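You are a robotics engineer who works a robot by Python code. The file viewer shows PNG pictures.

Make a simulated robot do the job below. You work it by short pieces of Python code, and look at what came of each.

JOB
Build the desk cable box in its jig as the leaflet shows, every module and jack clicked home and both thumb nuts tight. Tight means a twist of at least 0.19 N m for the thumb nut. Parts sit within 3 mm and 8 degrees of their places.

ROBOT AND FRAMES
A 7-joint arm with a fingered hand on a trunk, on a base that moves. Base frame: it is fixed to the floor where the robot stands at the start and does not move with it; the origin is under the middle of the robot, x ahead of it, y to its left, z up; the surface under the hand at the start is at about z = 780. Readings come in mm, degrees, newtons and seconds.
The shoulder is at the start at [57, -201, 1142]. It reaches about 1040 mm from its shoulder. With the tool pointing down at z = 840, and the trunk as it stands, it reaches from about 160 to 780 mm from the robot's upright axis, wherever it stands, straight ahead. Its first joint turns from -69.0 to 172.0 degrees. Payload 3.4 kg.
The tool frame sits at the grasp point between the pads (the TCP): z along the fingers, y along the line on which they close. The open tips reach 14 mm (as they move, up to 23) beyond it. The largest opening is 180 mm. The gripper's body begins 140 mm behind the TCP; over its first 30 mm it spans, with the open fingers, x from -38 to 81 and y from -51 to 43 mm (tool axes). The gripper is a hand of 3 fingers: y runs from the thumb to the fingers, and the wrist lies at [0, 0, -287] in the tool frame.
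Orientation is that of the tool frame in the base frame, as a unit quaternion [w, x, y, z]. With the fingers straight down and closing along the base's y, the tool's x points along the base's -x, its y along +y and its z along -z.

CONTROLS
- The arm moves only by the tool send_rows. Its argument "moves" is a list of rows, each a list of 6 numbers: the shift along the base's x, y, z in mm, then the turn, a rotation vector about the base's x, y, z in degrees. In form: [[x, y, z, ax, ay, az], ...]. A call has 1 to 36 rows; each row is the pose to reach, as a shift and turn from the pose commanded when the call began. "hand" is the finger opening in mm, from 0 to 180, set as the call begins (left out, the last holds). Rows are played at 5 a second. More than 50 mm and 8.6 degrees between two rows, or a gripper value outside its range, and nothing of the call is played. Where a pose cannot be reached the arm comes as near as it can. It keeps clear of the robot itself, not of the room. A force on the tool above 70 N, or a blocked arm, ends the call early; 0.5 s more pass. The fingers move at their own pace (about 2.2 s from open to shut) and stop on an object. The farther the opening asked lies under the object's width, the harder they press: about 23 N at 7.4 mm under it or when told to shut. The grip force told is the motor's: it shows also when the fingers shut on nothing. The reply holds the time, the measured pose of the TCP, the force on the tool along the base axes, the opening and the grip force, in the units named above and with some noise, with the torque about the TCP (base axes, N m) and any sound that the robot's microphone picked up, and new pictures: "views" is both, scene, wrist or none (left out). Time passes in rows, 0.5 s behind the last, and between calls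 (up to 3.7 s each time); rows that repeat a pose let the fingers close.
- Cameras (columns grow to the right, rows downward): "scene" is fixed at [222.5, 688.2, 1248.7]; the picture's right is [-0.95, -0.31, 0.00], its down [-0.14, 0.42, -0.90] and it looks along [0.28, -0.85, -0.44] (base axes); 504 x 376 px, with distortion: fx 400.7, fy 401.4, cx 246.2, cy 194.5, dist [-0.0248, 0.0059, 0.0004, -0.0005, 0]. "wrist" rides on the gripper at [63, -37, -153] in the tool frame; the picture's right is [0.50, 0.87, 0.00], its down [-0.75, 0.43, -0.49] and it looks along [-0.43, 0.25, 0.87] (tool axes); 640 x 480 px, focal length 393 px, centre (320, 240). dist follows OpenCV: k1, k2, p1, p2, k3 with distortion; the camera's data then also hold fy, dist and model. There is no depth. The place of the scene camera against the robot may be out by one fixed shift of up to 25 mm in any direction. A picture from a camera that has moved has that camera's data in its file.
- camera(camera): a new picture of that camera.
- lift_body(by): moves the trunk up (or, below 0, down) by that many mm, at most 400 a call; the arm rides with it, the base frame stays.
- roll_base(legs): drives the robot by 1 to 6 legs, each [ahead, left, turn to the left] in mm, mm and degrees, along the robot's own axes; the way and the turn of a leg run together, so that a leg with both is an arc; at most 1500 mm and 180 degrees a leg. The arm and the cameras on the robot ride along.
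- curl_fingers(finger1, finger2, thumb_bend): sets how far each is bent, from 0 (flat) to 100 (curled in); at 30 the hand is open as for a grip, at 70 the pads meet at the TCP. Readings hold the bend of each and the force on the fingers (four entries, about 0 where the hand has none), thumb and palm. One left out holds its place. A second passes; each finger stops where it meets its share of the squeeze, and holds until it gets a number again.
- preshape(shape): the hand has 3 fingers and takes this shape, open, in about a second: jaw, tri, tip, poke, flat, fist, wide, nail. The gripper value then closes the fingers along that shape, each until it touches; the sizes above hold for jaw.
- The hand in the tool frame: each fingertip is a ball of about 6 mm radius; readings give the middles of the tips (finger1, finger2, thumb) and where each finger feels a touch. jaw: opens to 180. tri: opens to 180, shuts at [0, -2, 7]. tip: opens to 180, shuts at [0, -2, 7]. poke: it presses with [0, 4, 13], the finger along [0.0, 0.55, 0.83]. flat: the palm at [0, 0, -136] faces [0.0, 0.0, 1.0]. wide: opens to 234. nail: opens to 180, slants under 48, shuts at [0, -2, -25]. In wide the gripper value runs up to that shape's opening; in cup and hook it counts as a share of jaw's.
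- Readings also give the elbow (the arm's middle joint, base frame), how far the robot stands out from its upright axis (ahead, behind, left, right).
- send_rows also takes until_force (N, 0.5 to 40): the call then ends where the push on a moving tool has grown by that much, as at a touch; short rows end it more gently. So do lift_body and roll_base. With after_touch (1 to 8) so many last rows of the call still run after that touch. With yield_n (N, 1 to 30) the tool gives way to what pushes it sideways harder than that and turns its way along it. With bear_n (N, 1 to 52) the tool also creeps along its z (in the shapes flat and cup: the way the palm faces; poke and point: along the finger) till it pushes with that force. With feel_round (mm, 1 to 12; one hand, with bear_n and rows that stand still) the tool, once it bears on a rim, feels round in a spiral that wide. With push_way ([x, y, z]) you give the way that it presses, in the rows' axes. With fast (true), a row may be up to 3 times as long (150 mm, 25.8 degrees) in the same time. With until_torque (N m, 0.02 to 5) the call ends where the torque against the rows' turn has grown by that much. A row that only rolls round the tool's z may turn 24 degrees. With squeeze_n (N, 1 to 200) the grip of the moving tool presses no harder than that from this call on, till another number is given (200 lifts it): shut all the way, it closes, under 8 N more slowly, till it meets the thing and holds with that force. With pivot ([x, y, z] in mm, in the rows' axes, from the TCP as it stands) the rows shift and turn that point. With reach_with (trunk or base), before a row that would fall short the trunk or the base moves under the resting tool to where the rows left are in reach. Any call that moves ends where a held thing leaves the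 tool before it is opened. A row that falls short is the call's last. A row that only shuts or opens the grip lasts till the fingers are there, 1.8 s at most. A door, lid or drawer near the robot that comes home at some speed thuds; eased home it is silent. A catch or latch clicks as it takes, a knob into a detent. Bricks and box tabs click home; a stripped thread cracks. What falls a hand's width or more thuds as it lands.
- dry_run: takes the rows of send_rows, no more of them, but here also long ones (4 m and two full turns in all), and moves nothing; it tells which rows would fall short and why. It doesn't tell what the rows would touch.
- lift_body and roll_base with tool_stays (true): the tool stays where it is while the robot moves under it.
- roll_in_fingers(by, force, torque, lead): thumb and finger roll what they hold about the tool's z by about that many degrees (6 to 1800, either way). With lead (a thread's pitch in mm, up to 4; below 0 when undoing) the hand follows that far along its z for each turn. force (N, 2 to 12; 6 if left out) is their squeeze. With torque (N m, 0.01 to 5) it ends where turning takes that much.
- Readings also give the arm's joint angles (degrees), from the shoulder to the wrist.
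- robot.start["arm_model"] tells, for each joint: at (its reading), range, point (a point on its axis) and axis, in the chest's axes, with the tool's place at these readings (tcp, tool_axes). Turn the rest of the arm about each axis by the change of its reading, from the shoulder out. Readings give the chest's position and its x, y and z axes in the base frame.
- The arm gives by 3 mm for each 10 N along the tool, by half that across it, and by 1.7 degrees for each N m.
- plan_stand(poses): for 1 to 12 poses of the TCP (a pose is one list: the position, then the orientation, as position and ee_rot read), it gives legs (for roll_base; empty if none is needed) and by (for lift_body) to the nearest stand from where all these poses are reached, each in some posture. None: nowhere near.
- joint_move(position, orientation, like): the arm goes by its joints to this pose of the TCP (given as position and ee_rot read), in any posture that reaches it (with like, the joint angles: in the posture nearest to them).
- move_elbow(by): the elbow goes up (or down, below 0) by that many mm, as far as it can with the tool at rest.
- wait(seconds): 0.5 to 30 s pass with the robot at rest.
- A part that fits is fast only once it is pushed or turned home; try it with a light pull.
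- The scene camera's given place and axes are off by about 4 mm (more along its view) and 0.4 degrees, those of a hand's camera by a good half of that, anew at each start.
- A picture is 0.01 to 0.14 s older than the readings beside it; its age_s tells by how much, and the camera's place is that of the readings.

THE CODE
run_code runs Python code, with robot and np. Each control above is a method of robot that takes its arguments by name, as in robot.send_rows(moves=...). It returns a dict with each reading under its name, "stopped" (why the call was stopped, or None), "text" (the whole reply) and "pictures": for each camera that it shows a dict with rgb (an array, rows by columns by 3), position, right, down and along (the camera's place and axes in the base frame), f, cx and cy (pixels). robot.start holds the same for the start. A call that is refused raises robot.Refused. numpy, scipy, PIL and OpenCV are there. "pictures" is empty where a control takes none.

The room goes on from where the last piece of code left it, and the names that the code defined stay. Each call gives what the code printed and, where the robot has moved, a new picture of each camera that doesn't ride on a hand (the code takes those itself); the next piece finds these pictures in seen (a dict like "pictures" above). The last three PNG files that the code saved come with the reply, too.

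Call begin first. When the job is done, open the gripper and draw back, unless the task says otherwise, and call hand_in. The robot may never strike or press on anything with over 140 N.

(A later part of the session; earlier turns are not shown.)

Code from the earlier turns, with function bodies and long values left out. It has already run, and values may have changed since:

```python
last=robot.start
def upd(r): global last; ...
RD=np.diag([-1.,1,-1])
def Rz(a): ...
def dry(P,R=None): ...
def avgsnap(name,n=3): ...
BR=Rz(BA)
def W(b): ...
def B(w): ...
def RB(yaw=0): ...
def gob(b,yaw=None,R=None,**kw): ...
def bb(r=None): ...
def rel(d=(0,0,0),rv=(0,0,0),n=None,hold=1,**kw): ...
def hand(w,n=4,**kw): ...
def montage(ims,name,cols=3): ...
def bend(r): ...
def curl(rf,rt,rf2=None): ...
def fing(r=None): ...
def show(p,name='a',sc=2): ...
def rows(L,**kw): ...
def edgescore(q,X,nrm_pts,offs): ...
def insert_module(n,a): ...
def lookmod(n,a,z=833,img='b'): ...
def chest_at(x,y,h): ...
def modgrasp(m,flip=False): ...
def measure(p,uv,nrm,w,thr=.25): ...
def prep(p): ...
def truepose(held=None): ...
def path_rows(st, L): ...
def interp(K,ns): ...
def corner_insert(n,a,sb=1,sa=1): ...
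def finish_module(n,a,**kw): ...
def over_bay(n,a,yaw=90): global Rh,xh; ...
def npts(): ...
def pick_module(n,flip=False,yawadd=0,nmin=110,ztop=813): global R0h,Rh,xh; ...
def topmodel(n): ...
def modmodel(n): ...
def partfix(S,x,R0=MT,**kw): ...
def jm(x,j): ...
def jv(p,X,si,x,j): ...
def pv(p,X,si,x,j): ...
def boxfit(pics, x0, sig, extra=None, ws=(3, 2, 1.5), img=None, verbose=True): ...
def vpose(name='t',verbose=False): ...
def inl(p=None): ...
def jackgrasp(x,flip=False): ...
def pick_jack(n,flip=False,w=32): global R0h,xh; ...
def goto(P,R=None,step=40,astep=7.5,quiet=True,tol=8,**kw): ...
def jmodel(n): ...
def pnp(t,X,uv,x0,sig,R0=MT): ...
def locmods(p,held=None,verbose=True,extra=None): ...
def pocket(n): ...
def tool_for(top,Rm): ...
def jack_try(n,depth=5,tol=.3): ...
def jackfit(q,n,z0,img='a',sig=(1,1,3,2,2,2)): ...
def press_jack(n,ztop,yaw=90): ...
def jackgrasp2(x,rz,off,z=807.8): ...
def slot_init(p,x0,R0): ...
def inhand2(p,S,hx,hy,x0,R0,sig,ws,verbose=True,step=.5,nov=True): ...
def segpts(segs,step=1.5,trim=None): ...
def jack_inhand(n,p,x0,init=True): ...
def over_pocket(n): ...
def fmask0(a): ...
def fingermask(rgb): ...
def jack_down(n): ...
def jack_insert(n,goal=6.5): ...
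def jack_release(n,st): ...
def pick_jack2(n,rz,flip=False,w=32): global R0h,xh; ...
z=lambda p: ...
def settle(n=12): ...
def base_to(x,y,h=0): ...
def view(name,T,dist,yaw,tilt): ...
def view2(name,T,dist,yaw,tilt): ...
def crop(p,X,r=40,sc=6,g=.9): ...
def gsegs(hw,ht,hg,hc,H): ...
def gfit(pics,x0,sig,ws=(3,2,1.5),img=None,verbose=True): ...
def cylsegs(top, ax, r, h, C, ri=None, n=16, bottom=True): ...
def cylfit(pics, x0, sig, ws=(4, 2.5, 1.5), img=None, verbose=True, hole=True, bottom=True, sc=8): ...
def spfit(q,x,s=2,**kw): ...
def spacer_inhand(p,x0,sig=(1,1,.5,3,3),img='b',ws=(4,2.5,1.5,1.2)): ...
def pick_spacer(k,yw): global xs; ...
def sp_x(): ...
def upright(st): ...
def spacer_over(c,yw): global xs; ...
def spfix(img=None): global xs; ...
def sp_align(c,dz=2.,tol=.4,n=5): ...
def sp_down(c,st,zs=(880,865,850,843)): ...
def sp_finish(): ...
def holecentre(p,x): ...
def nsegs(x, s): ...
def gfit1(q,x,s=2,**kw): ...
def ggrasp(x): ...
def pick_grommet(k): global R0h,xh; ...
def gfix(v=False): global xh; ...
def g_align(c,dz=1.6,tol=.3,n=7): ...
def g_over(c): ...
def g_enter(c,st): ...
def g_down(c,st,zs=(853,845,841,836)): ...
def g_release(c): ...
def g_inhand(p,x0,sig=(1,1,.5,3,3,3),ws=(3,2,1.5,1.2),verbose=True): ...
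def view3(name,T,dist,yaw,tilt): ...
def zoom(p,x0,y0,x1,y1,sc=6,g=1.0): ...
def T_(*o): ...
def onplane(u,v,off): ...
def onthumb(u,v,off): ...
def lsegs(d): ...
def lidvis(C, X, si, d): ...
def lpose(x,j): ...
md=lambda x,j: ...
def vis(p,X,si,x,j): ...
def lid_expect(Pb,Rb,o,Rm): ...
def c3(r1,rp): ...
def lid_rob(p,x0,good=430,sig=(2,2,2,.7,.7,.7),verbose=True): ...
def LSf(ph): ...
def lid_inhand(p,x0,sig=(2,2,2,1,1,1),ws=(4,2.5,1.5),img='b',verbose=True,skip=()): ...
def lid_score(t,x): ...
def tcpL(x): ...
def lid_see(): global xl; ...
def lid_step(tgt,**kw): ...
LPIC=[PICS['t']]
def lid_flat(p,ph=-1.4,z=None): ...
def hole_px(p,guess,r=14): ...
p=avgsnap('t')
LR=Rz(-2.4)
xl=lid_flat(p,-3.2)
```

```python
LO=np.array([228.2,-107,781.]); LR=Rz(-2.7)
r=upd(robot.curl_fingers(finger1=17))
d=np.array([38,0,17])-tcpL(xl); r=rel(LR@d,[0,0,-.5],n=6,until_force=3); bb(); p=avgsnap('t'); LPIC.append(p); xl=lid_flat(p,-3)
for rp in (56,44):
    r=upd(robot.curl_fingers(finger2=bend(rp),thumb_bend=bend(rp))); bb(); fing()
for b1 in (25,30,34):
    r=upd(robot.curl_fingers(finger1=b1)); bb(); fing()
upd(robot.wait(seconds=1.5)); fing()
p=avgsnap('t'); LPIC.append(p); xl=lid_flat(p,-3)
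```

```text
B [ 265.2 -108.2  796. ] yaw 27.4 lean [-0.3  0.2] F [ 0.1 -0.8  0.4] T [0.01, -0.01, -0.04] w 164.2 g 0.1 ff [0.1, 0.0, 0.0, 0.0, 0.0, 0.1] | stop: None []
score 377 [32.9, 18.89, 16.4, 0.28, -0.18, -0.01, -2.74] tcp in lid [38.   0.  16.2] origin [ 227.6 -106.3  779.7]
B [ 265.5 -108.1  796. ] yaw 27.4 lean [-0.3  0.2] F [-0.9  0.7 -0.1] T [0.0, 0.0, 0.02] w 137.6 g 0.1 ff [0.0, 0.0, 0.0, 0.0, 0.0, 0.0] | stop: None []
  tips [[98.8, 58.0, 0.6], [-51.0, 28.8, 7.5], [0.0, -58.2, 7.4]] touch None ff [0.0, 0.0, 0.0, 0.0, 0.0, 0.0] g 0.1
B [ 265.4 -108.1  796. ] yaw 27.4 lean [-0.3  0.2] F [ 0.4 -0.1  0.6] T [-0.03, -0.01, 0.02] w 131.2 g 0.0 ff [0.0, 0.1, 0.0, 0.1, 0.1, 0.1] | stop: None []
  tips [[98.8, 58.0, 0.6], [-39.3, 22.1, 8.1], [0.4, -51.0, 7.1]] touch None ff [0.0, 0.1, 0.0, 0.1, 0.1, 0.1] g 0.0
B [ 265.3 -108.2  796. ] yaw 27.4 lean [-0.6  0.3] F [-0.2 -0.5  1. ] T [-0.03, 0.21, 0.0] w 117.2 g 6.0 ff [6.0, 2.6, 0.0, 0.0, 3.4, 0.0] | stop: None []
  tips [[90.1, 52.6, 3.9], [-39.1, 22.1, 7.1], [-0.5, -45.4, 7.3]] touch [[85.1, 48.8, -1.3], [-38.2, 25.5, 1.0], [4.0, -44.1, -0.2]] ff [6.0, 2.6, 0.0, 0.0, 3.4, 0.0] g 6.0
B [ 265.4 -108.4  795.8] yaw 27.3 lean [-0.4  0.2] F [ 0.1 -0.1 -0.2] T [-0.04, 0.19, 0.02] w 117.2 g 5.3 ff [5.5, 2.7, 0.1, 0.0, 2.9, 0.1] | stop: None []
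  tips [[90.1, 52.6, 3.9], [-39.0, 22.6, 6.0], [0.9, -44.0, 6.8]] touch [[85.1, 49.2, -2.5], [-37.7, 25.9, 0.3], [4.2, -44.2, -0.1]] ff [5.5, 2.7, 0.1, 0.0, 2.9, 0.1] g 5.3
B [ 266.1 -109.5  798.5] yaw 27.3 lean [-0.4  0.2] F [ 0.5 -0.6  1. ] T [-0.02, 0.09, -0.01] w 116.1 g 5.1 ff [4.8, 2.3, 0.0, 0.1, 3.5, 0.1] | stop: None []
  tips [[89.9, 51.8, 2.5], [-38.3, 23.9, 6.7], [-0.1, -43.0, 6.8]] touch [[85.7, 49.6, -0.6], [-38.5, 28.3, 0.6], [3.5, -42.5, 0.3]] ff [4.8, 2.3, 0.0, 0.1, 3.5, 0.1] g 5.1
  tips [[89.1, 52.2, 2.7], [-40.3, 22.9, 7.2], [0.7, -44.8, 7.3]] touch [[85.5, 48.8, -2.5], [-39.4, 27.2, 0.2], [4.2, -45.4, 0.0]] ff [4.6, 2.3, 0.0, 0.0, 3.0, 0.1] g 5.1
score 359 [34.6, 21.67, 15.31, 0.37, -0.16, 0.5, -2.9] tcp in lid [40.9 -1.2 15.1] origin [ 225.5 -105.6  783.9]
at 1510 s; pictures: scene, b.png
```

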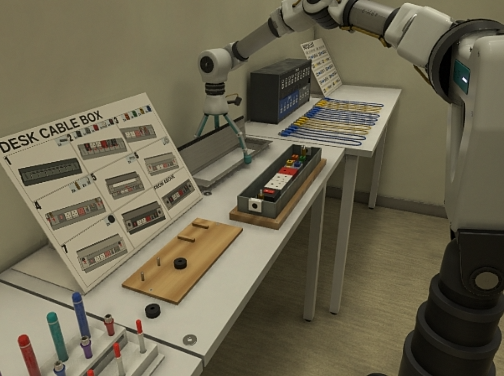

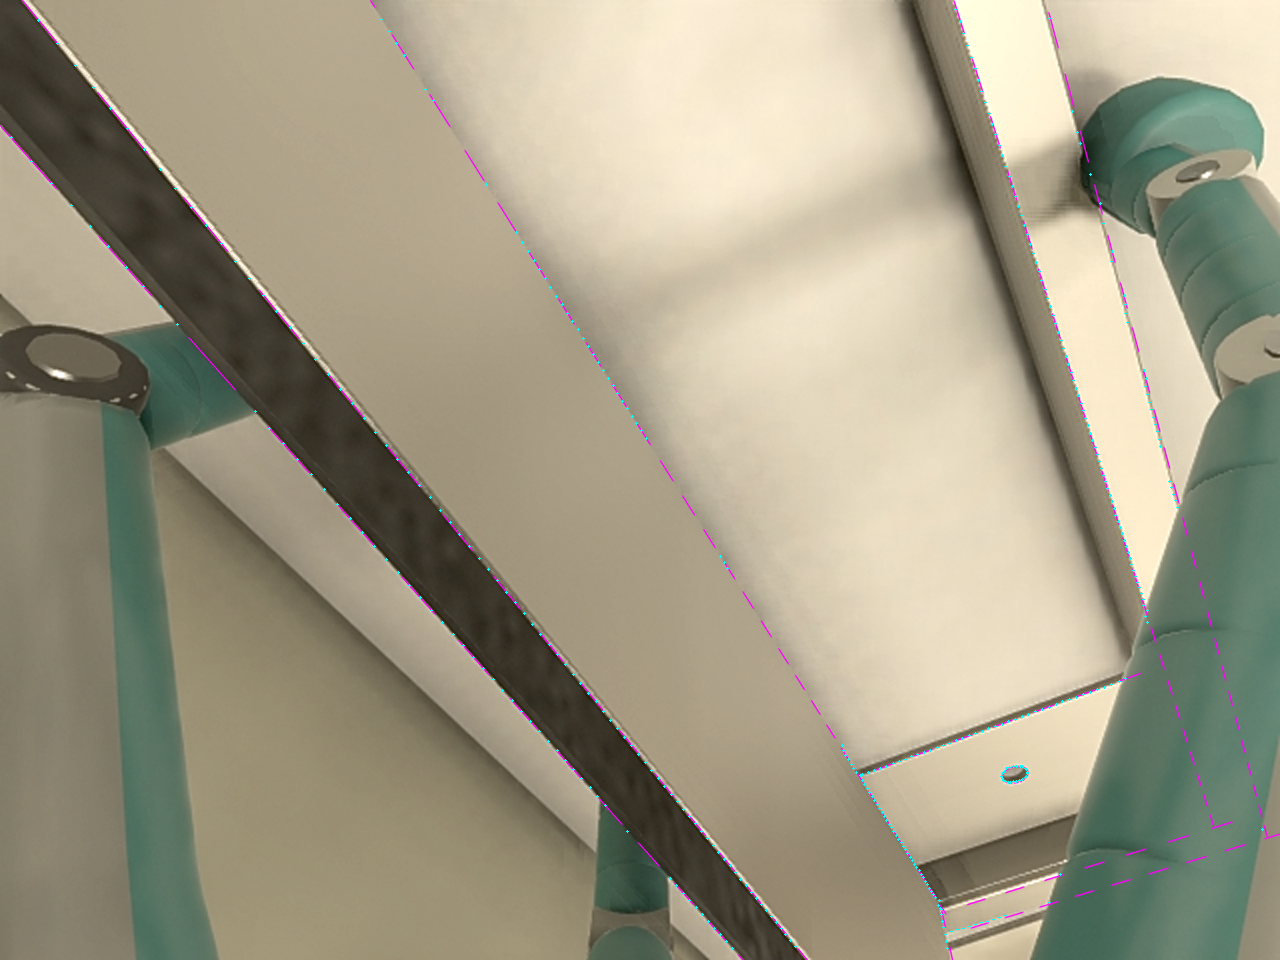

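```python
r=upd(robot.curl_fingers(finger2=bend(38),thumb_bend=bend(38))); bb(); fing(); print(r['bend'])
for i in range(2): upd(robot.wait(seconds=1)); fing()
r=upd(robot.curl_fingers(finger1=34,finger2=bend(38),thumb_bend=bend(38))); bb(); fing(); print(r['bend'])
for i in range(2): upd(robot.wait(seconds=1)); fing()
p=avgsnap('t'); print(hole_px(p,(507,387))); show(p)
```

```text
B [ 265.8 -109.2  798. ] yaw 27.3 lean [-0.4  0.4] F [ 0.1  0.2 -0.1] T [-0.03, -0.01, -0.04] w 114.4 g 6.8 ff [6.8, 2.7, 0.1, 0.0, 5.0, 0.0] | stop: None []
  tips [[92.4, 54.1, 1.0], [-29.9, 16.1, 6.4], [0.8, -35.7, 5.6]] touch [[87.5, 52.2, -3.3], [-29.6, 19.9, -1.2], [4.2, -36.2, -1.6]] ff [6.8, 2.7, 0.1, 0.0, 5.0, 0.0] g 6.8
[23.0, 58.0, 55.0]
  tips [[93.9, 55.2, 1.0], [-30.1, 17.1, 5.0], [0.0, -34.8, 6.4]] touch [[89.6, 52.1, -2.9], [-29.8, 20.6, -0.4], [3.5, -35.1, -1.2]] ff [6.9, 2.7, 0.0, 0.0, 4.8, 0.0] g 7.3
  tips [[93.9, 55.2, 1.0], [-30.1, 17.1, 5.0], [0.0, -34.8, 6.4]] touch [[88.9, 52.5, -2.4], [-30.1, 20.9, -0.2], [3.6, -36.1, -1.0]] ff [6.9, 2.7, 0.1, 0.0, 5.0, 0.1] g 7.3
B [ 265.9 -109.2  798.6] yaw 27.4 lean [-0.3  0.3] F [ 1.5 -0.6 -0.2] T [0.08, 0.11, 0.06] w 113.8 g 10.7 ff [9.6, 1.7, 0.0, 0.0, 9.0, 0.0] | stop: None []
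  tips [[89.9, 52.3, 3.6], [-39.0, 23.4, 7.0], [0.0, -38.7, 6.5]] touch [[86.8, 49.8, -1.3], [-38.2, 27.0, -0.1], [3.2, -40.4, 0.3]] ff [9.6, 1.7, 0.0, 0.0, 9.0, 0.0] g 10.7
[25.0, 53.0, 56.0]
  tips [[89.3, 51.7, 2.8], [-37.7, 22.1, 7.9], [0.1, -42.7, 8.7]] touch [[86.0, 48.4, -1.8], [-38.5, 25.6, 0.9], [3.8, -43.6, -0.2]] ff [7.6, 3.9, 0.1, 0.0, 4.6, 0.1] g 7.7
  tips [[90.7, 52.4, 3.3], [-37.7, 22.1, 7.9], [0.0, -40.3, 7.4]] touch [[87.0, 49.8, -1.9], [-36.9, 26.8, -0.3], [3.8, -39.7, -0.5]] ff [8.4, 2.9, 0.0, 0.0, 6.6, 0.0] g 8.5
[503.4 388.2]
at 1517 s; pictures: scene, a.png
```

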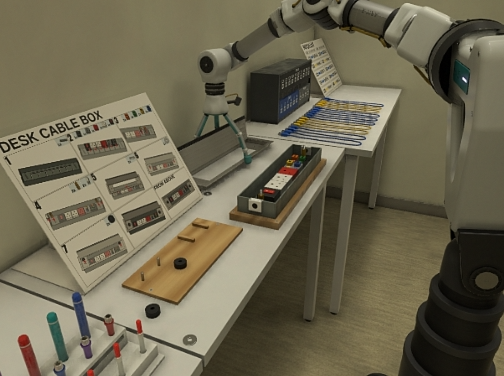

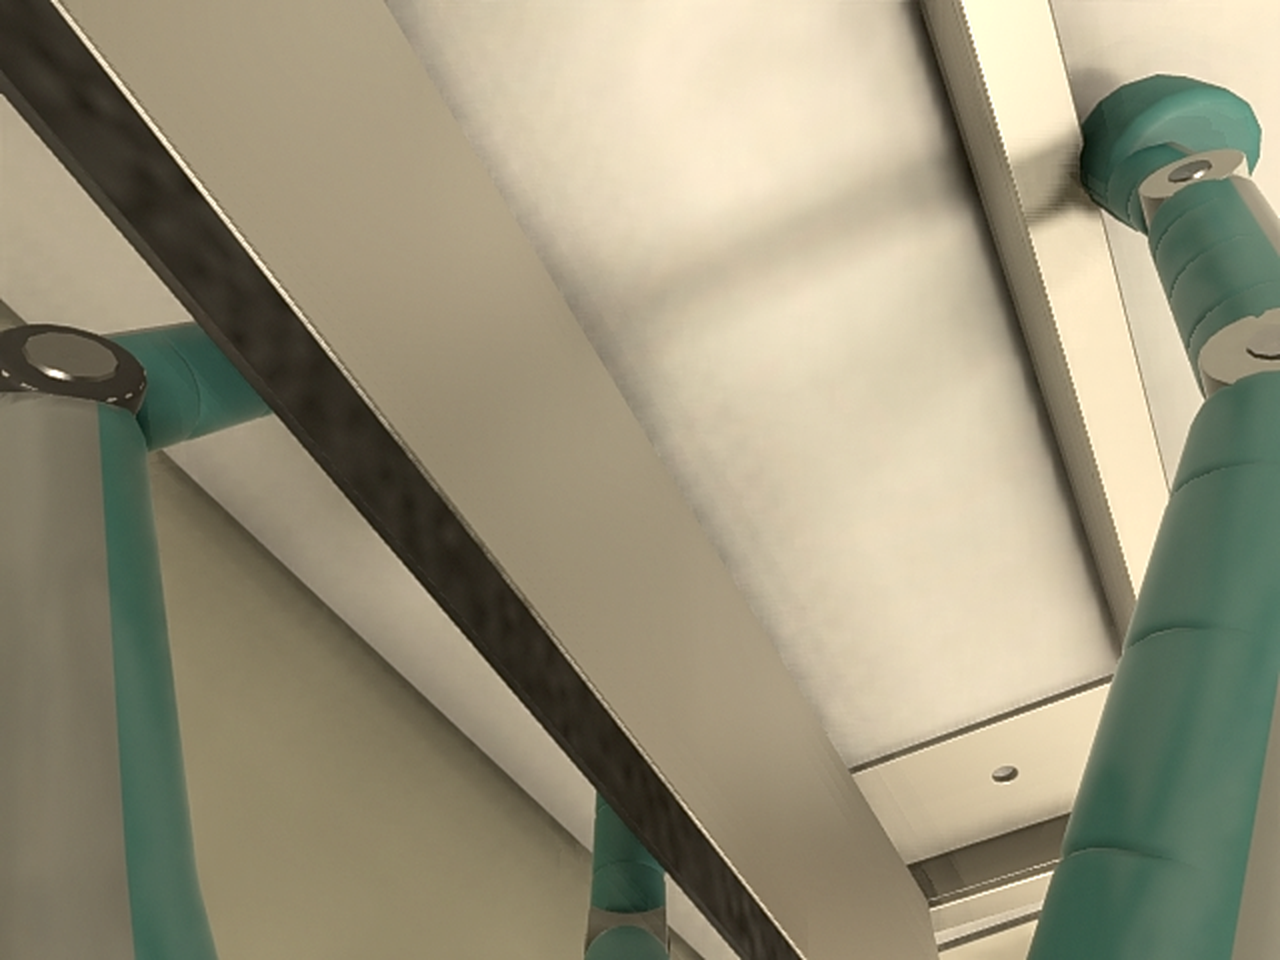

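```python
for i in range(3): upd(robot.wait(seconds=1)); fing()
for i in range(5):
    r=rel([0,0,2],n=2,hold=3); fing()
    p=robot.camera(camera='wrist')['pictures']['wrist']; print('   z',r['position'][2],'mean',np.array(r['mean force'])@BR,'T',np.round(np.array(r['torque'])@BR,2).tolist(),'hole',hole_px(p,(503,385)),r['stopped'])
    if r['stopped'] or max(t_[2] for t_ in r['touch'] if t_)>5: break
show(p)
```

```text
tips [[90.7, 52.4, 3.3], [-37.7, 22.1, 7.9], [0.0, -40.3, 7.4]] touch [[87.0, 49.8, -2.1], [-36.7, 27.1, 0.1], [3.3, -39.9, 0.2]] ff [8.3, 2.9, 0.1, 0.0, 6.7, 0.1] g 9.1
  tips [[90.7, 52.4, 3.3], [-37.7, 22.1, 7.9], [0.0, -40.3, 7.4]] touch [[86.6, 50.9, -1.8], [-36.7, 26.3, -0.2], [3.5, -40.2, 0.0]] ff [8.3, 2.8, 0.0, 0.0, 6.6, 0.0] g 9.4
  tips [[90.7, 52.4, 3.3], [-37.7, 22.1, 7.9], [0.0, -40.3, 7.4]] touch [[87.3, 49.8, -2.1], [-37.3, 27.4, -0.2], [3.1, -40.2, -0.4]] ff [8.4, 3.0, 0.0, 0.0, 6.7, 0.1] g 8.1
  tips [[90.5, 52.5, 2.7], [-38.1, 23.8, 7.6], [0.3, -38.6, 6.3]] touch [[87.1, 49.7, -0.6], [-36.7, 27.0, 0.1], [3.1, -39.0, 1.6]] ff [8.8, 2.9, 0.0, 0.1, 6.3, 0.1] g 8.6
   z 797.8 mean [-0.2 -0.1 -2.7] T [0.02, 0.02, -0.01] hole [503.7 387.3] None
  tips [[90.5, 52.5, 2.7], [-38.1, 23.8, 7.6], [0.3, -38.6, 6.3]] touch [[87.5, 50.0, 2.4], [-36.9, 27.2, 0.2], [2.9, -38.8, 0.9]] ff [8.2, 2.8, 0.0, 0.0, 5.7, 0.0] g 7.6
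   z 801.9 mean [-0.3 -0.  -3.8] T [0.02, 0.0, 0.01] hole [502.  384.9] None
  tips [[90.0, 51.6, 3.4], [-37.0, 22.9, 8.2], [0.5, -38.0, 6.8]] touch [[87.2, 51.3, 6.8], [-36.5, 28.5, 1.1], [4.3, -37.5, 1.0]] ff [5.8, 2.1, 0.0, 0.0, 4.2, 0.0] g 6.0
   z 805.9 mean [ 0.1 -0.3 -1.7] T [0.08, 0.4, -0.01] hole [500.4 382.1] None
at 1524 s; pictures: scene, a.png
```

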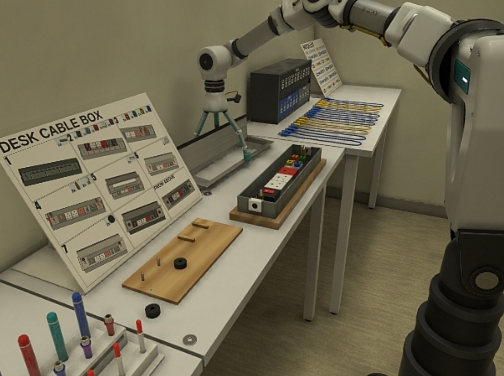

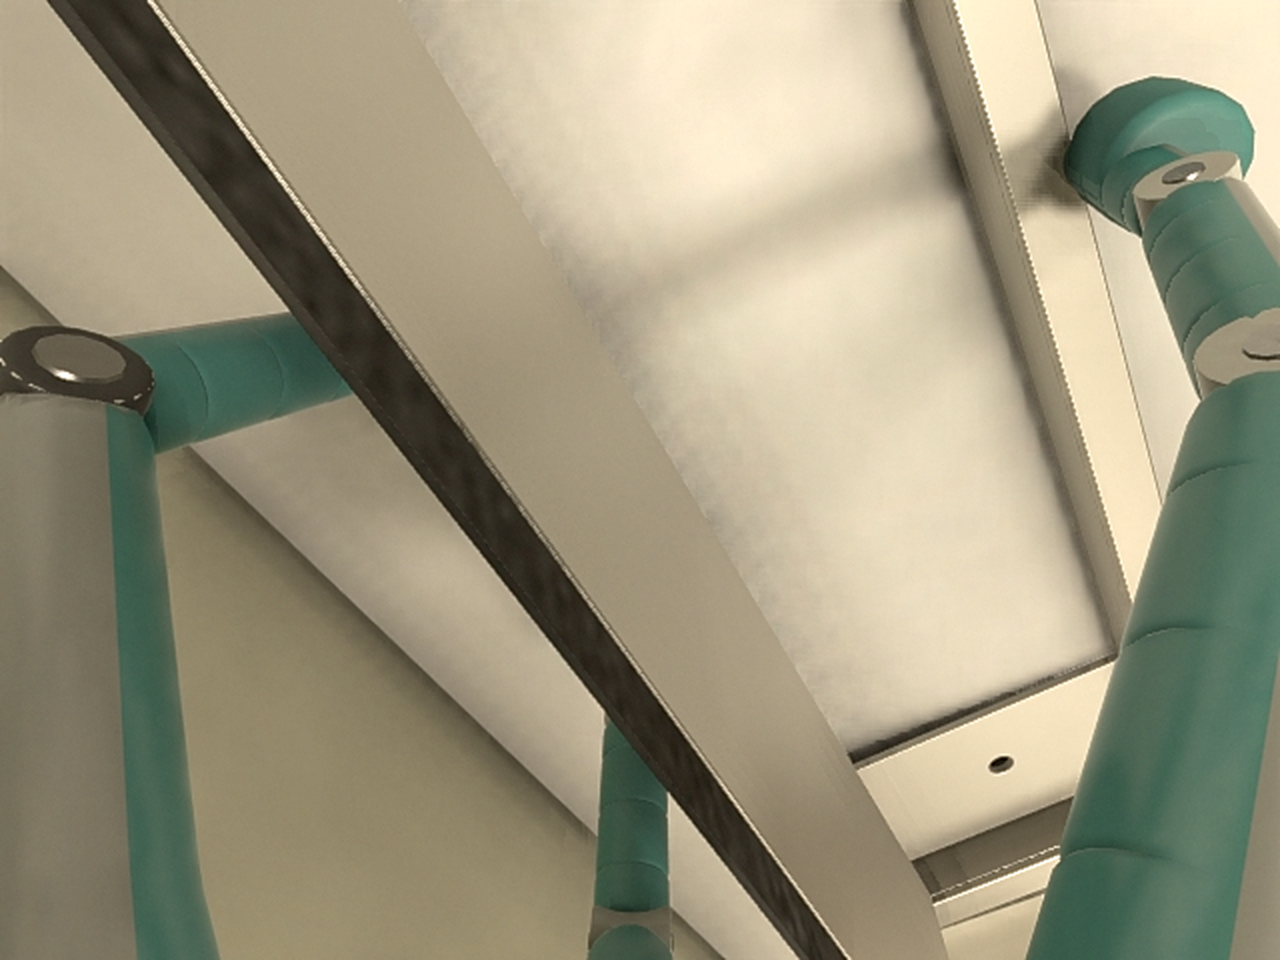

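```python
r=rel([0,0,-7],n=6,hold=2); bb(); fing()
r=upd(robot.curl_fingers(finger1=14,finger2=bend(76),thumb_bend=bend(76))); bb(); fing()
p=avgsnap('t'); LPIC.append(p)
LO=np.array([224,-107,781.]); LR=Rz(-2.7); xl=lid_flat(p,-3)
r=rel([0,0,40],n=8,until_force=3); bb()
r=rel([0,0,90],n=8,until_force=4); bb(); print(last['joint angles'],last['joints allow a turn about the tool\'s z of'])
p=avgsnap('t'); LPIC.append(p); xl=lid_flat(p,-3)
```

```text
B [ 266.1 -106.2  804.3] yaw 27.3 lean [-2.   0.2] F [ 2.8 -1.1 11.5] T [0.01, 1.2, 0.04] w 112.0 g 7.5 ff [11.5, 3.2, 0.0, 0.0, 0.3, 0.1] | stop: None []
  tips [[87.6, 49.8, 4.3], [-37.3, 22.4, 7.8], [-0.6, -42.3, 7.3]] touch [[87.7, 49.5, 8.2], [-35.6, 26.4, 1.6], None] ff [11.5, 3.2, 0.0, 0.0, 0.3, 0.1] g 7.5
B [ 265.8 -107.1  798.3] yaw 27.4 lean [-0.3  0.2] F [-0.2  0.6 -0.5] T [0.0, -0.01, -0.01] w 158.0 g 0.0 ff [0.1, 0.0, 0.0, 0.1, 0.0, 0.0] | stop: None []
  tips [[104.3, 59.6, -3.0], [-67.8, 39.9, 7.2], [-0.2, -78.3, 6.4]] touch None ff [0.1, 0.0, 0.0, 0.1, 0.0, 0.0] g 0.0
score 373 [36.51, 19.2, 15.29, 0.26, -0.2, 1.39, -1.75] tcp in lid [41.2  2.6 15.1] origin [ 224.3 -106.9  783.1]
B [ 265.7 -107.8  836.6] yaw 27.4 lean [-0.3  0.2] F [ 0.2  0.4 -0.4] T [-0.03, -0.01, -0.02] w 158.0 g 0.1 ff [0.0, 0.0, 0.0, 0.0, 0.0, 0.0] | stop: None []
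B [ 265.6 -108.3  926.2] yaw 27.4 lean [-0.3  0.2] F [-0.8  0.   0.7] T [0.02, 0.0, 0.02] w 158.0 g 0.1 ff [0.0, 0.0, 0.0, 0.1, 0.1, 0.1] | stop: None []
[-47.1, 140.4, 10.2, 55.6, -33.4, 70.5, 54.6] [120.0, -230.0]
score 712 [35.02, 21.14, 144.94, 0.27, -0.19, 1.41, -1.27] tcp in lid [ 41.7  -0.1 144.7] origin [ 224.3 -105.3  781.5]
at 1535 s; pictures: scene, b.png
```

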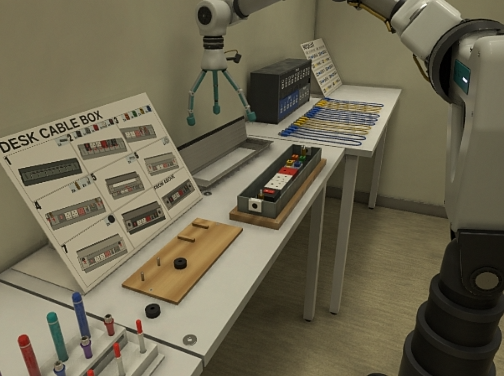

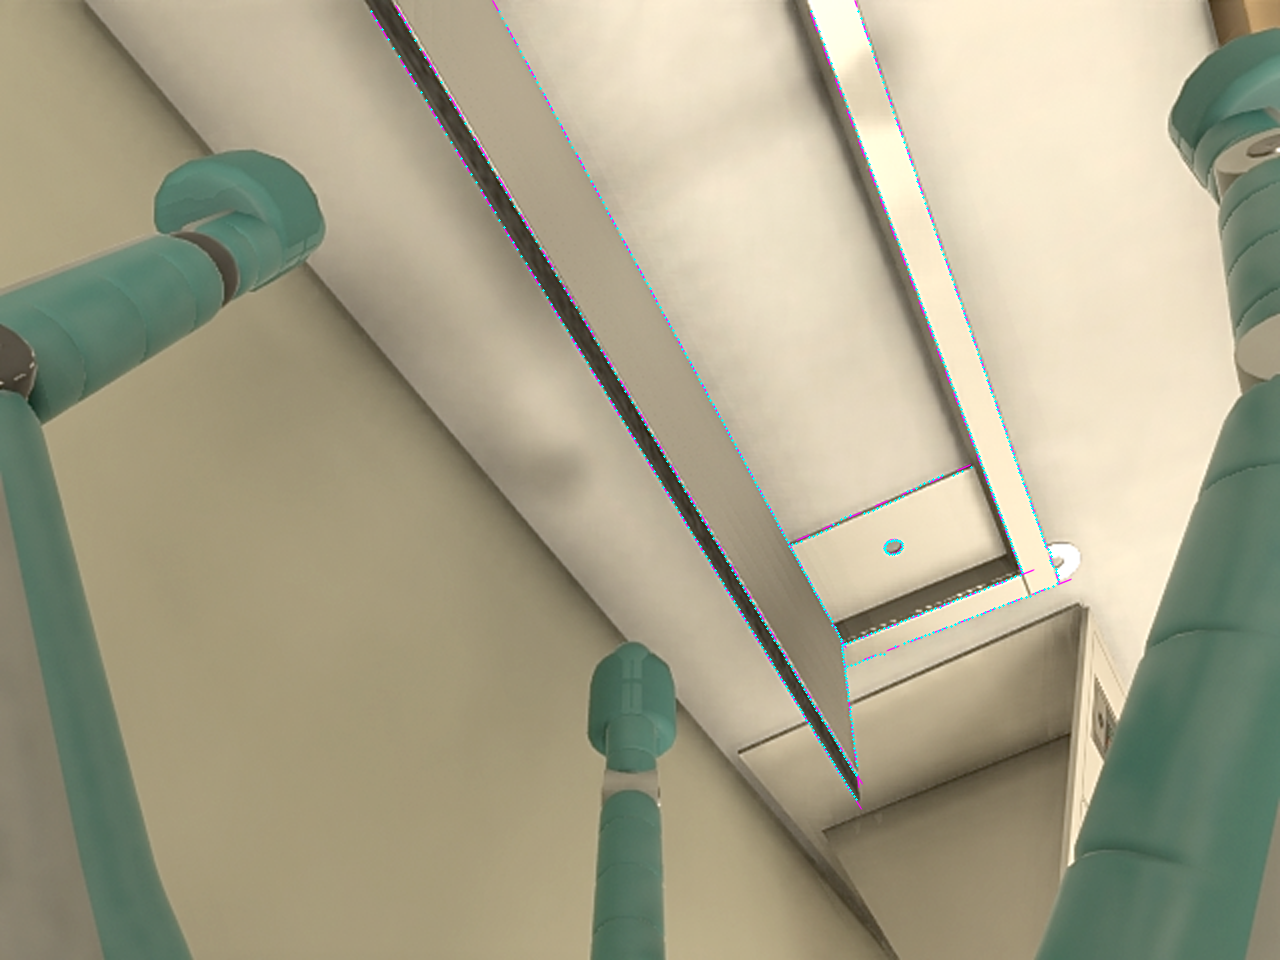

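```python
LO=np.array([224.3,-106,781.]); LR=Rz(-4.0)
hand(120,4); gob([130,-150,1000],60); gob([130,-150,1000],150); print(last['joint angles'])
base_to(15,-90)
gob([150,-110,1000],200); print(last['joint angles'])
for P in ([246,-107,930],[246,-107,800],[22,0,880]):
    print(P); dry(W(P),RB(266 if P[0]>100 else 270))
```

```text
[-18.3, 119.2, 14.3, 80.0, -61.5, 83.0, -55.0]
base [13.3, -82.3, 0.3] None [ 146.3 -292.6 1000.8] 2
[-28.5, 131.2, 28.3, 92.0, -57.5, 76.7, -82.7]
[246, -107, 930]
every row is in reach
fingertips at the last pose, as now bent (base frame): [[699.0, -376.0, 923.0], [677.0, -488.0, 923.0], [591.0, -414.0, 923.0]]
[246, -107, 800]
every row is in reach
fingertips at the last pose, as now bent (base frame): [[699.0, -376.0, 793.0], [677.0, -488.0, 793.0], [591.0, -414.0, 793.0]]
[22, 0, 880]
every row is in reach
fingertips at the last pose, as now bent (base frame): [[485.0, -241.0, 873.0], [472.0, -354.0, 873.0], [380.0, -285.0, 873.0]]
at 1553 s; pictures: scene
```

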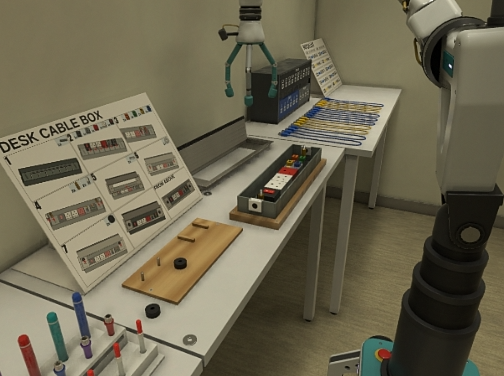

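```python
R0L=(Rz(270)@RD).T
Pg=LO+LR@[23,0,0]
gob([150,-110,1000],266); hand(180,4)
gob([Pg[0],Pg[1],1000],266); gob([Pg[0],Pg[1],915],266,step=25); print(last['joint angles'])
p=avgsnap('t'); LPIC=[p]; xl=lid_flat(p,-1.3); fing()
```

```text
[-50.6, 136.0, 37.8, 72.4, -58.4, 73.2, -156.2]
score 717 [4.96, -22.22, 132.23, -0.09, -0.08, 0.15, -1.5] tcp in lid [ 22.4  -5.1 132.2] origin [ 224.8 -101.9  783.1]
  tips [[83.1, 47.9, 7.2], [-83.7, 48.2, 6.2], [-0.5, -96.0, 8.0]] touch None ff [0.0, 0.1, 0.0, 0.1, 0.0, 0.0] g 0.0
at 1562 s; pictures: scene, b.png
```

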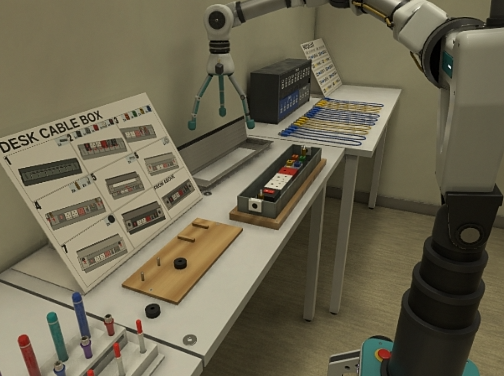

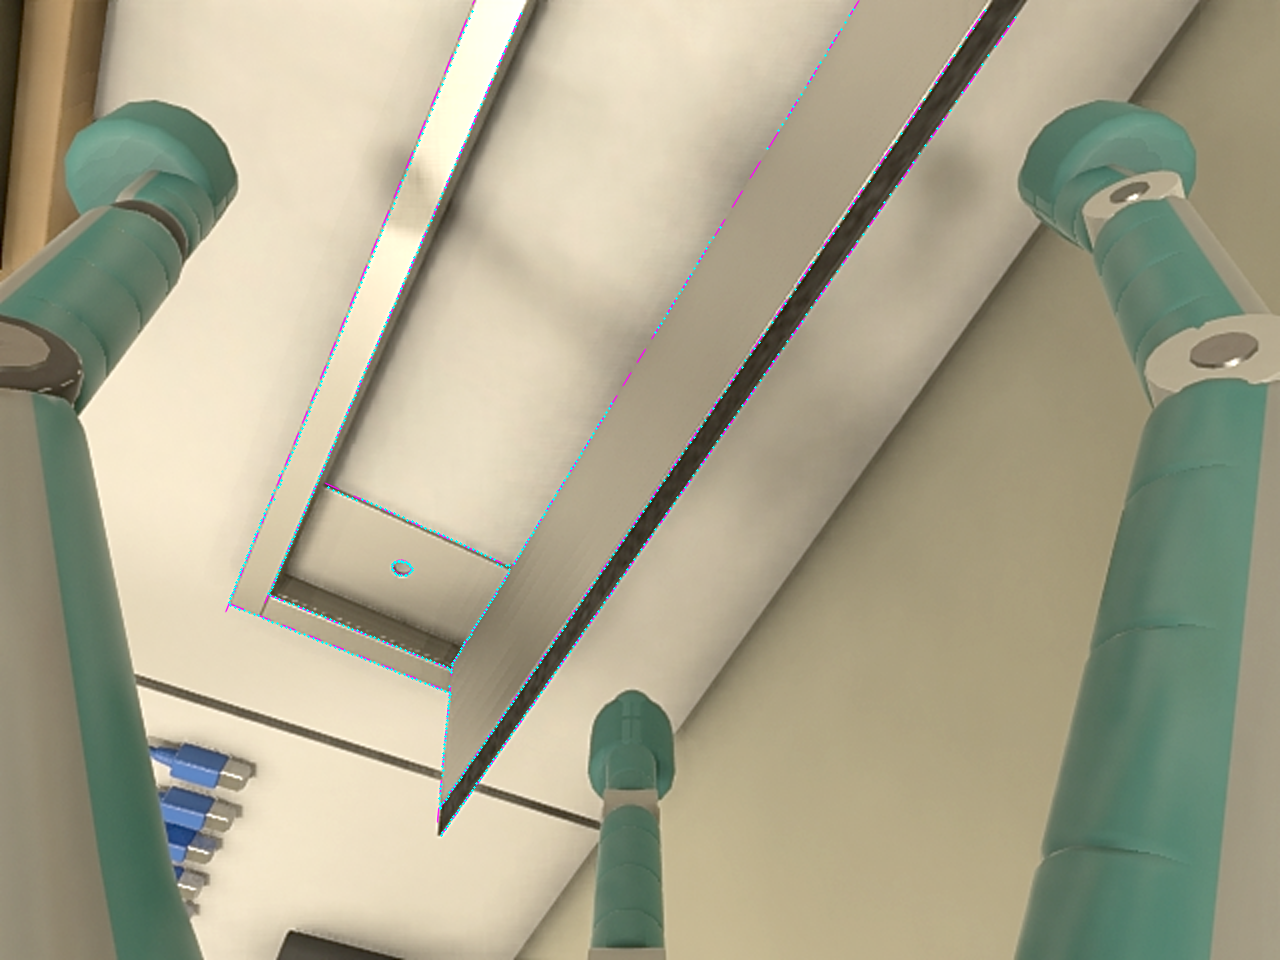

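```python
LO=np.array([224.6,-104,781.]); LR=Rz(-4.05)
Pg=LO+LR@[24,0,0]
d=np.r_[Pg[:2],840]-B(last['position']); r=rel(d,n=12,until_force=3); bb(); p=avgsnap('t'); LPIC.append(p); xl=lid_flat(p,-1.5)
if not r['stopped']:
    d=np.r_[Pg[:2],799.5]-B(last['position']); r=rel(d,n=12,until_force=3); bb(); p=avgsnap('t'); LPIC.append(p); xl=lid_flat(p,-2.5)
fing()
```

```text
B [ 248.1 -106.2  841.5] yaw -94.0 lean [-0.1  0.1] F [ 0.2 -0.4 -0.8] T [0.0, -0.01, 0.01] w 180.0 g 0.0 ff [0.1, 0.0, 0.0, 0.0, 0.1, 0.1] | stop: None []
score 624 [2.28, -24.12, 57.33, -0.08, -0.1, 0.14, -1.69] tcp in lid [24.2 -2.3 57.3] origin [ 224.4 -102.5  784. ]
B [ 250.2 -106.6  798.1] yaw -94.0 lean [-0.2  0.2] F [0.7 1.3 0.6] T [0.01, 0.06, -0.02] w 180.0 g 0.0 ff [0.3, 0.1, 0.0, 0.1, 0.1, 0.1] | stop: None []
score 461 [0.03, -25.21, 16.37, -0.18, -0.12, 0.12, -1.86] tcp in lid [25.3 -0.  16.3] origin [ 225.  -104.6  781.8]
  tips [[83.2, 49.2, 7.1], [-84.2, 48.7, 7.4], [-0.5, -96.0, 8.0]] touch None ff [0.3, 0.1, 0.1, 0.0, 0.0, 0.1] g 0.1
at 1569 s; pictures: scene, b.png
```

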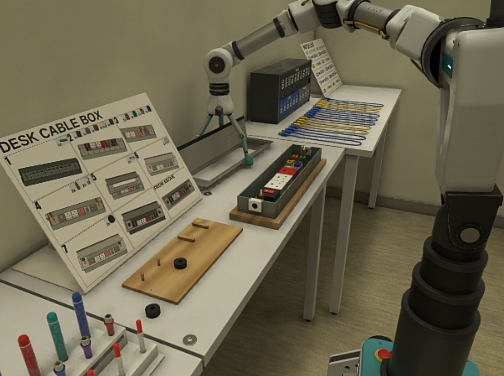

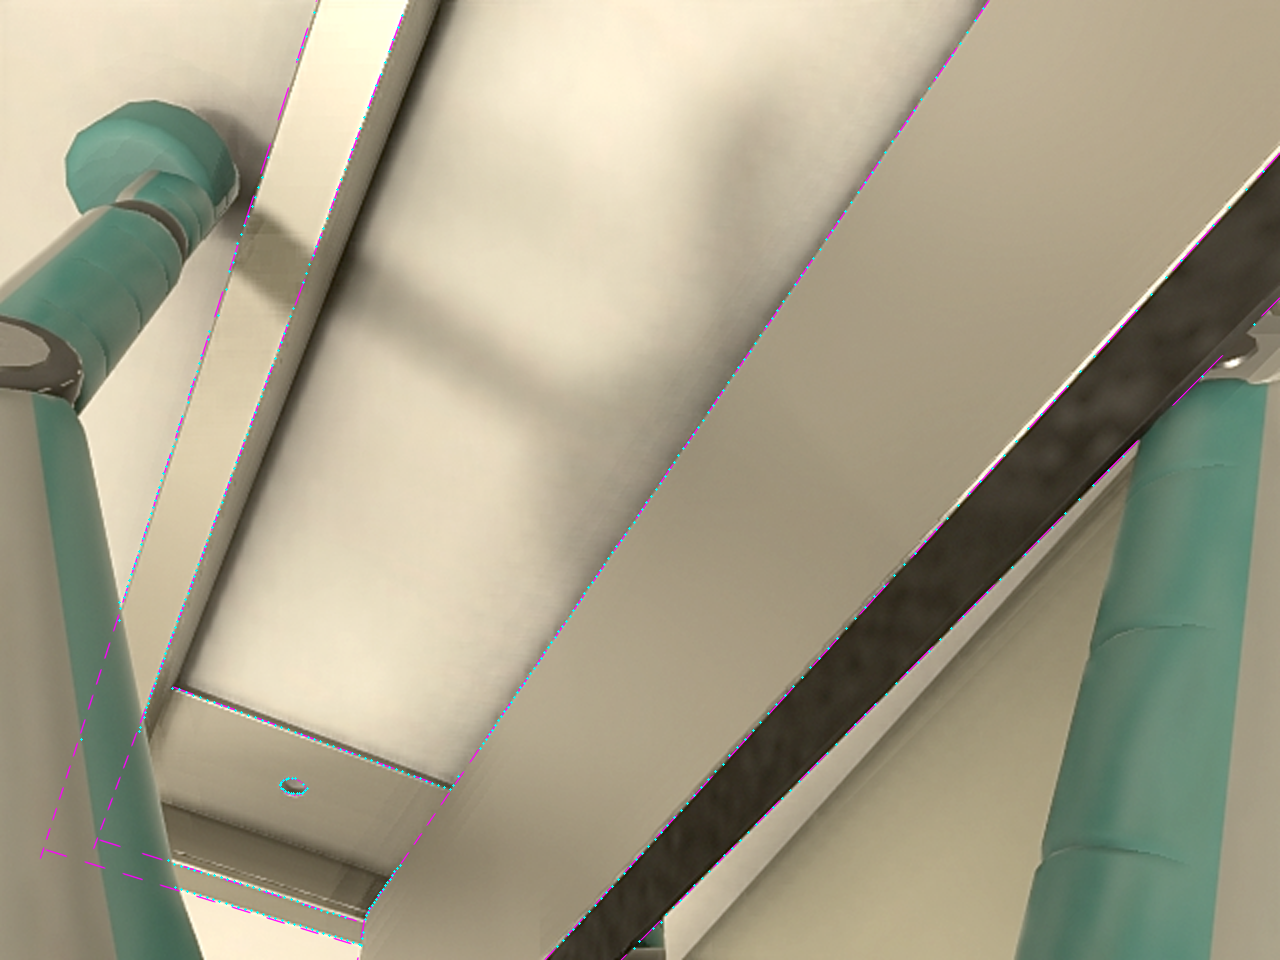

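```python
r=rel([0,0,1.5],n=2)
hand(110,3,squeeze_n=200); bb(); fing()
for i in range(6): upd(robot.wait(seconds=.8)); fing()
bb()
p=avgsnap('t'); LPIC.append(p); xl=lid_flat(p,-2)
```

```text
B [ 248.6 -105.3  800.9] yaw -94.1 lean [-0.4 -0.3] F [-1.7 -0.3  0.4] T [0.01, 0.27, 0.01] w 105.7 g 14.1 ff [7.3, 6.5, 0.0, 0.0, 15.3, 0.0] | stop: None []
  tips [[19.5, 23.5, 5.3], [-25.0, 24.5, 7.7], [0.3, -81.7, 9.1]] touch [[47.3, 29.5, -40.3], [-48.7, 30.1, -40.0], [0.0, -77.3, 7.0]] ff [7.3, 6.5, 0.0, 0.0, 15.3, 0.0] g 14.1
  tips [[35.4, 29.3, 6.4], [-41.8, 31.9, 7.2], [0.1, -81.7, 5.2]] touch [[55.4, 33.8, -32.1], [-59.5, 34.8, -30.3], [0.3, -78.2, 4.3]] ff [10.2, 9.0, 0.0, 0.0, 20.3, 0.0] g 9.0
  tips [[34.6, 19.9, 6.2], [-40.8, 22.1, 6.5], [0.3, -64.2, 6.4]] touch [[55.0, 26.6, -40.8], [-59.9, 27.7, -39.7], [-0.5, -62.6, 10.1]] ff [0.3, 0.7, 0.0, 0.0, 4.9, 0.0] g 2.2
  tips [[40.3, 23.6, 7.0], [-46.5, 27.8, 8.1], [0.2, -67.2, 7.0]] touch [[57.7, 28.2, -36.1], [-62.9, 29.8, -36.6], [-0.2, -65.8, 11.5]] ff [0.5, 0.7, 0.1, 0.0, 3.5, 0.0] g 0.6
  tips [[40.3, 23.6, 7.0], [-46.8, 28.4, 8.4], [0.0, -68.1, 7.1]] touch [[59.2, 28.1, -37.0], [-63.4, 31.3, -35.3], [0.5, -65.4, 10.6]] ff [0.6, 0.7, 0.0, 0.0, 3.1, 0.0] g 0.9
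  tips [[40.3, 23.6, 7.0], [-46.8, 28.4, 8.4], [0.0, -68.1, 7.1]] touch [[59.1, 28.4, -36.0], [-63.2, 31.1, -36.2], [0.3, -64.9, 11.4]] ff [0.6, 0.7, 0.0, 0.1, 3.0, 0.0] g 0.6
  tips [[40.3, 23.6, 7.0], [-46.8, 28.4, 8.4], [0.0, -68.1, 7.1]] touch [[58.6, 28.0, -35.8], [-63.1, 30.9, -35.9], [0.4, -65.3, 11.8]] ff [0.6, 0.8, 0.0, 0.0, 2.9, 0.0] g 0.2
B [ 250.4 -105.   802.2] yaw -94.0 lean [-0.3 -0.2] F [0.6 0.3 2.4] T [-0.01, 0.29, 0.01] w 105.3 g 0.2 ff [0.6, 0.8, 0.0, 0.0, 2.9, 0.0] | stop: None []
score 39 [1.98, -29.0, 21.13, -0.31, 0.19, -0.45, -1.99] tcp in lid [29.1 -2.1 21. ] origin [ 221.5 -101.1  781.2]
at 1577 s; pictures: scene, b.png
```

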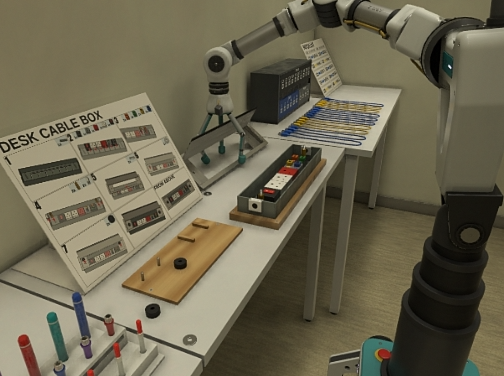

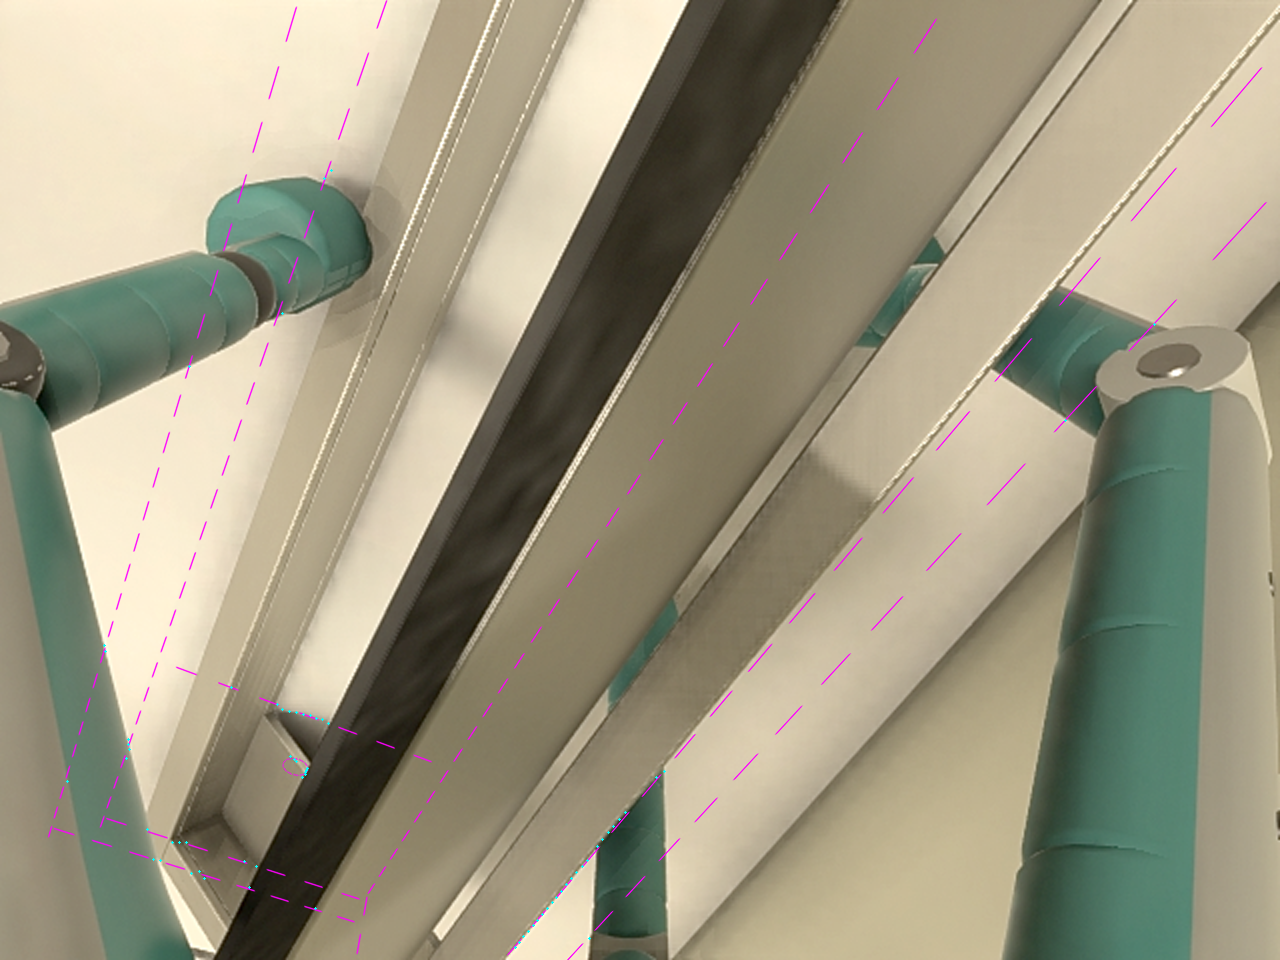

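```python
print(last['bend'])
ims=[]
for rp,rt in ((53,72),(57,77),(61,81),(65,84)):
    r=curl(rp,rt); bb(); fing()
    ims.append(robot.camera(camera='wrist')['pictures']['wrist']['rgb'])
montage(ims,'a',2)
```

```text
[52.0, 48.0, 43.0]
B [ 248.2 -105.5  798.8] yaw -94.3 lean [-0.6 -0.4] F [-1.4  0.9  0.5] T [-0.02, 0.3, -0.09] w 106.6 g 9.9 ff [7.8, 1.9, 0.1, 0.0, 11.0, 0.1] | stop: None []
  tips [[44.5, 32.7, 7.5], [-47.0, 30.7, 8.4], [0.1, -81.3, 6.1]] touch [[61.2, 35.9, -32.8], [-62.7, 32.3, -32.2], [-0.2, -76.4, 6.1]] ff [7.8, 1.9, 0.1, 0.0, 11.0, 0.1] g 9.9
B [ 250.1 -104.7  798.8] yaw -94.6 lean [-0.3 -0.3] F [-0.2 -0.9 -0.6] T [-0.04, 0.25, -0.18] w 115.1 g 13.7 ff [9.9, 3.5, 0.0, 0.0, 13.3, 0.0] | stop: None []
  tips [[42.8, 35.1, 7.4], [-46.0, 32.9, 8.1], [0.2, -86.8, 4.8]] touch [[52.0, 36.5, -13.4], [-53.6, 31.5, -11.5], [-0.4, -82.4, 2.2]] ff [9.9, 3.5, 0.0, 0.0, 13.3, 0.0] g 13.7
B [ 249.6 -104.7  798.6] yaw -94.2 lean [-0.2 -0. ] F [1.7 0.2 0.4] T [0.04, 0.09, -0.02] w 121.4 g 18.0 ff [10.3, 8.3, 0.0, 0.0, 17.6, 0.0] | stop: None []
  tips [[52.1, 33.3, 7.2], [-54.5, 30.6, 7.9], [-0.5, -92.9, 5.5]] touch [[54.7, 30.9, 1.5], [-56.9, 28.0, 1.4], [0.0, -89.1, 0.6]] ff [10.3, 8.3, 0.0, 0.0, 17.6, 0.0] g 18.0
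B [ 250.4 -105.6  799.5] yaw -94.1 lean [-0.1 -0.1] F [ 0.7 -0.2 -0.5] T [-0.02, 0.04, 0.01] w 127.4 g 5.0 ff [3.0, 2.8, 0.1, 0.1, 4.8, 0.0] | stop: None []
  tips [[62.0, 35.9, 7.1], [-65.2, 34.2, 6.2], [0.4, -91.7, 6.4]] touch [[63.8, 31.6, 2.7], [-66.3, 30.4, 2.8], [-0.2, -87.6, -0.2]] ff [3.0, 2.8, 0.1, 0.1, 4.8, 0.0] g 5.0
at 1584 s; pictures: scene, a.png
```

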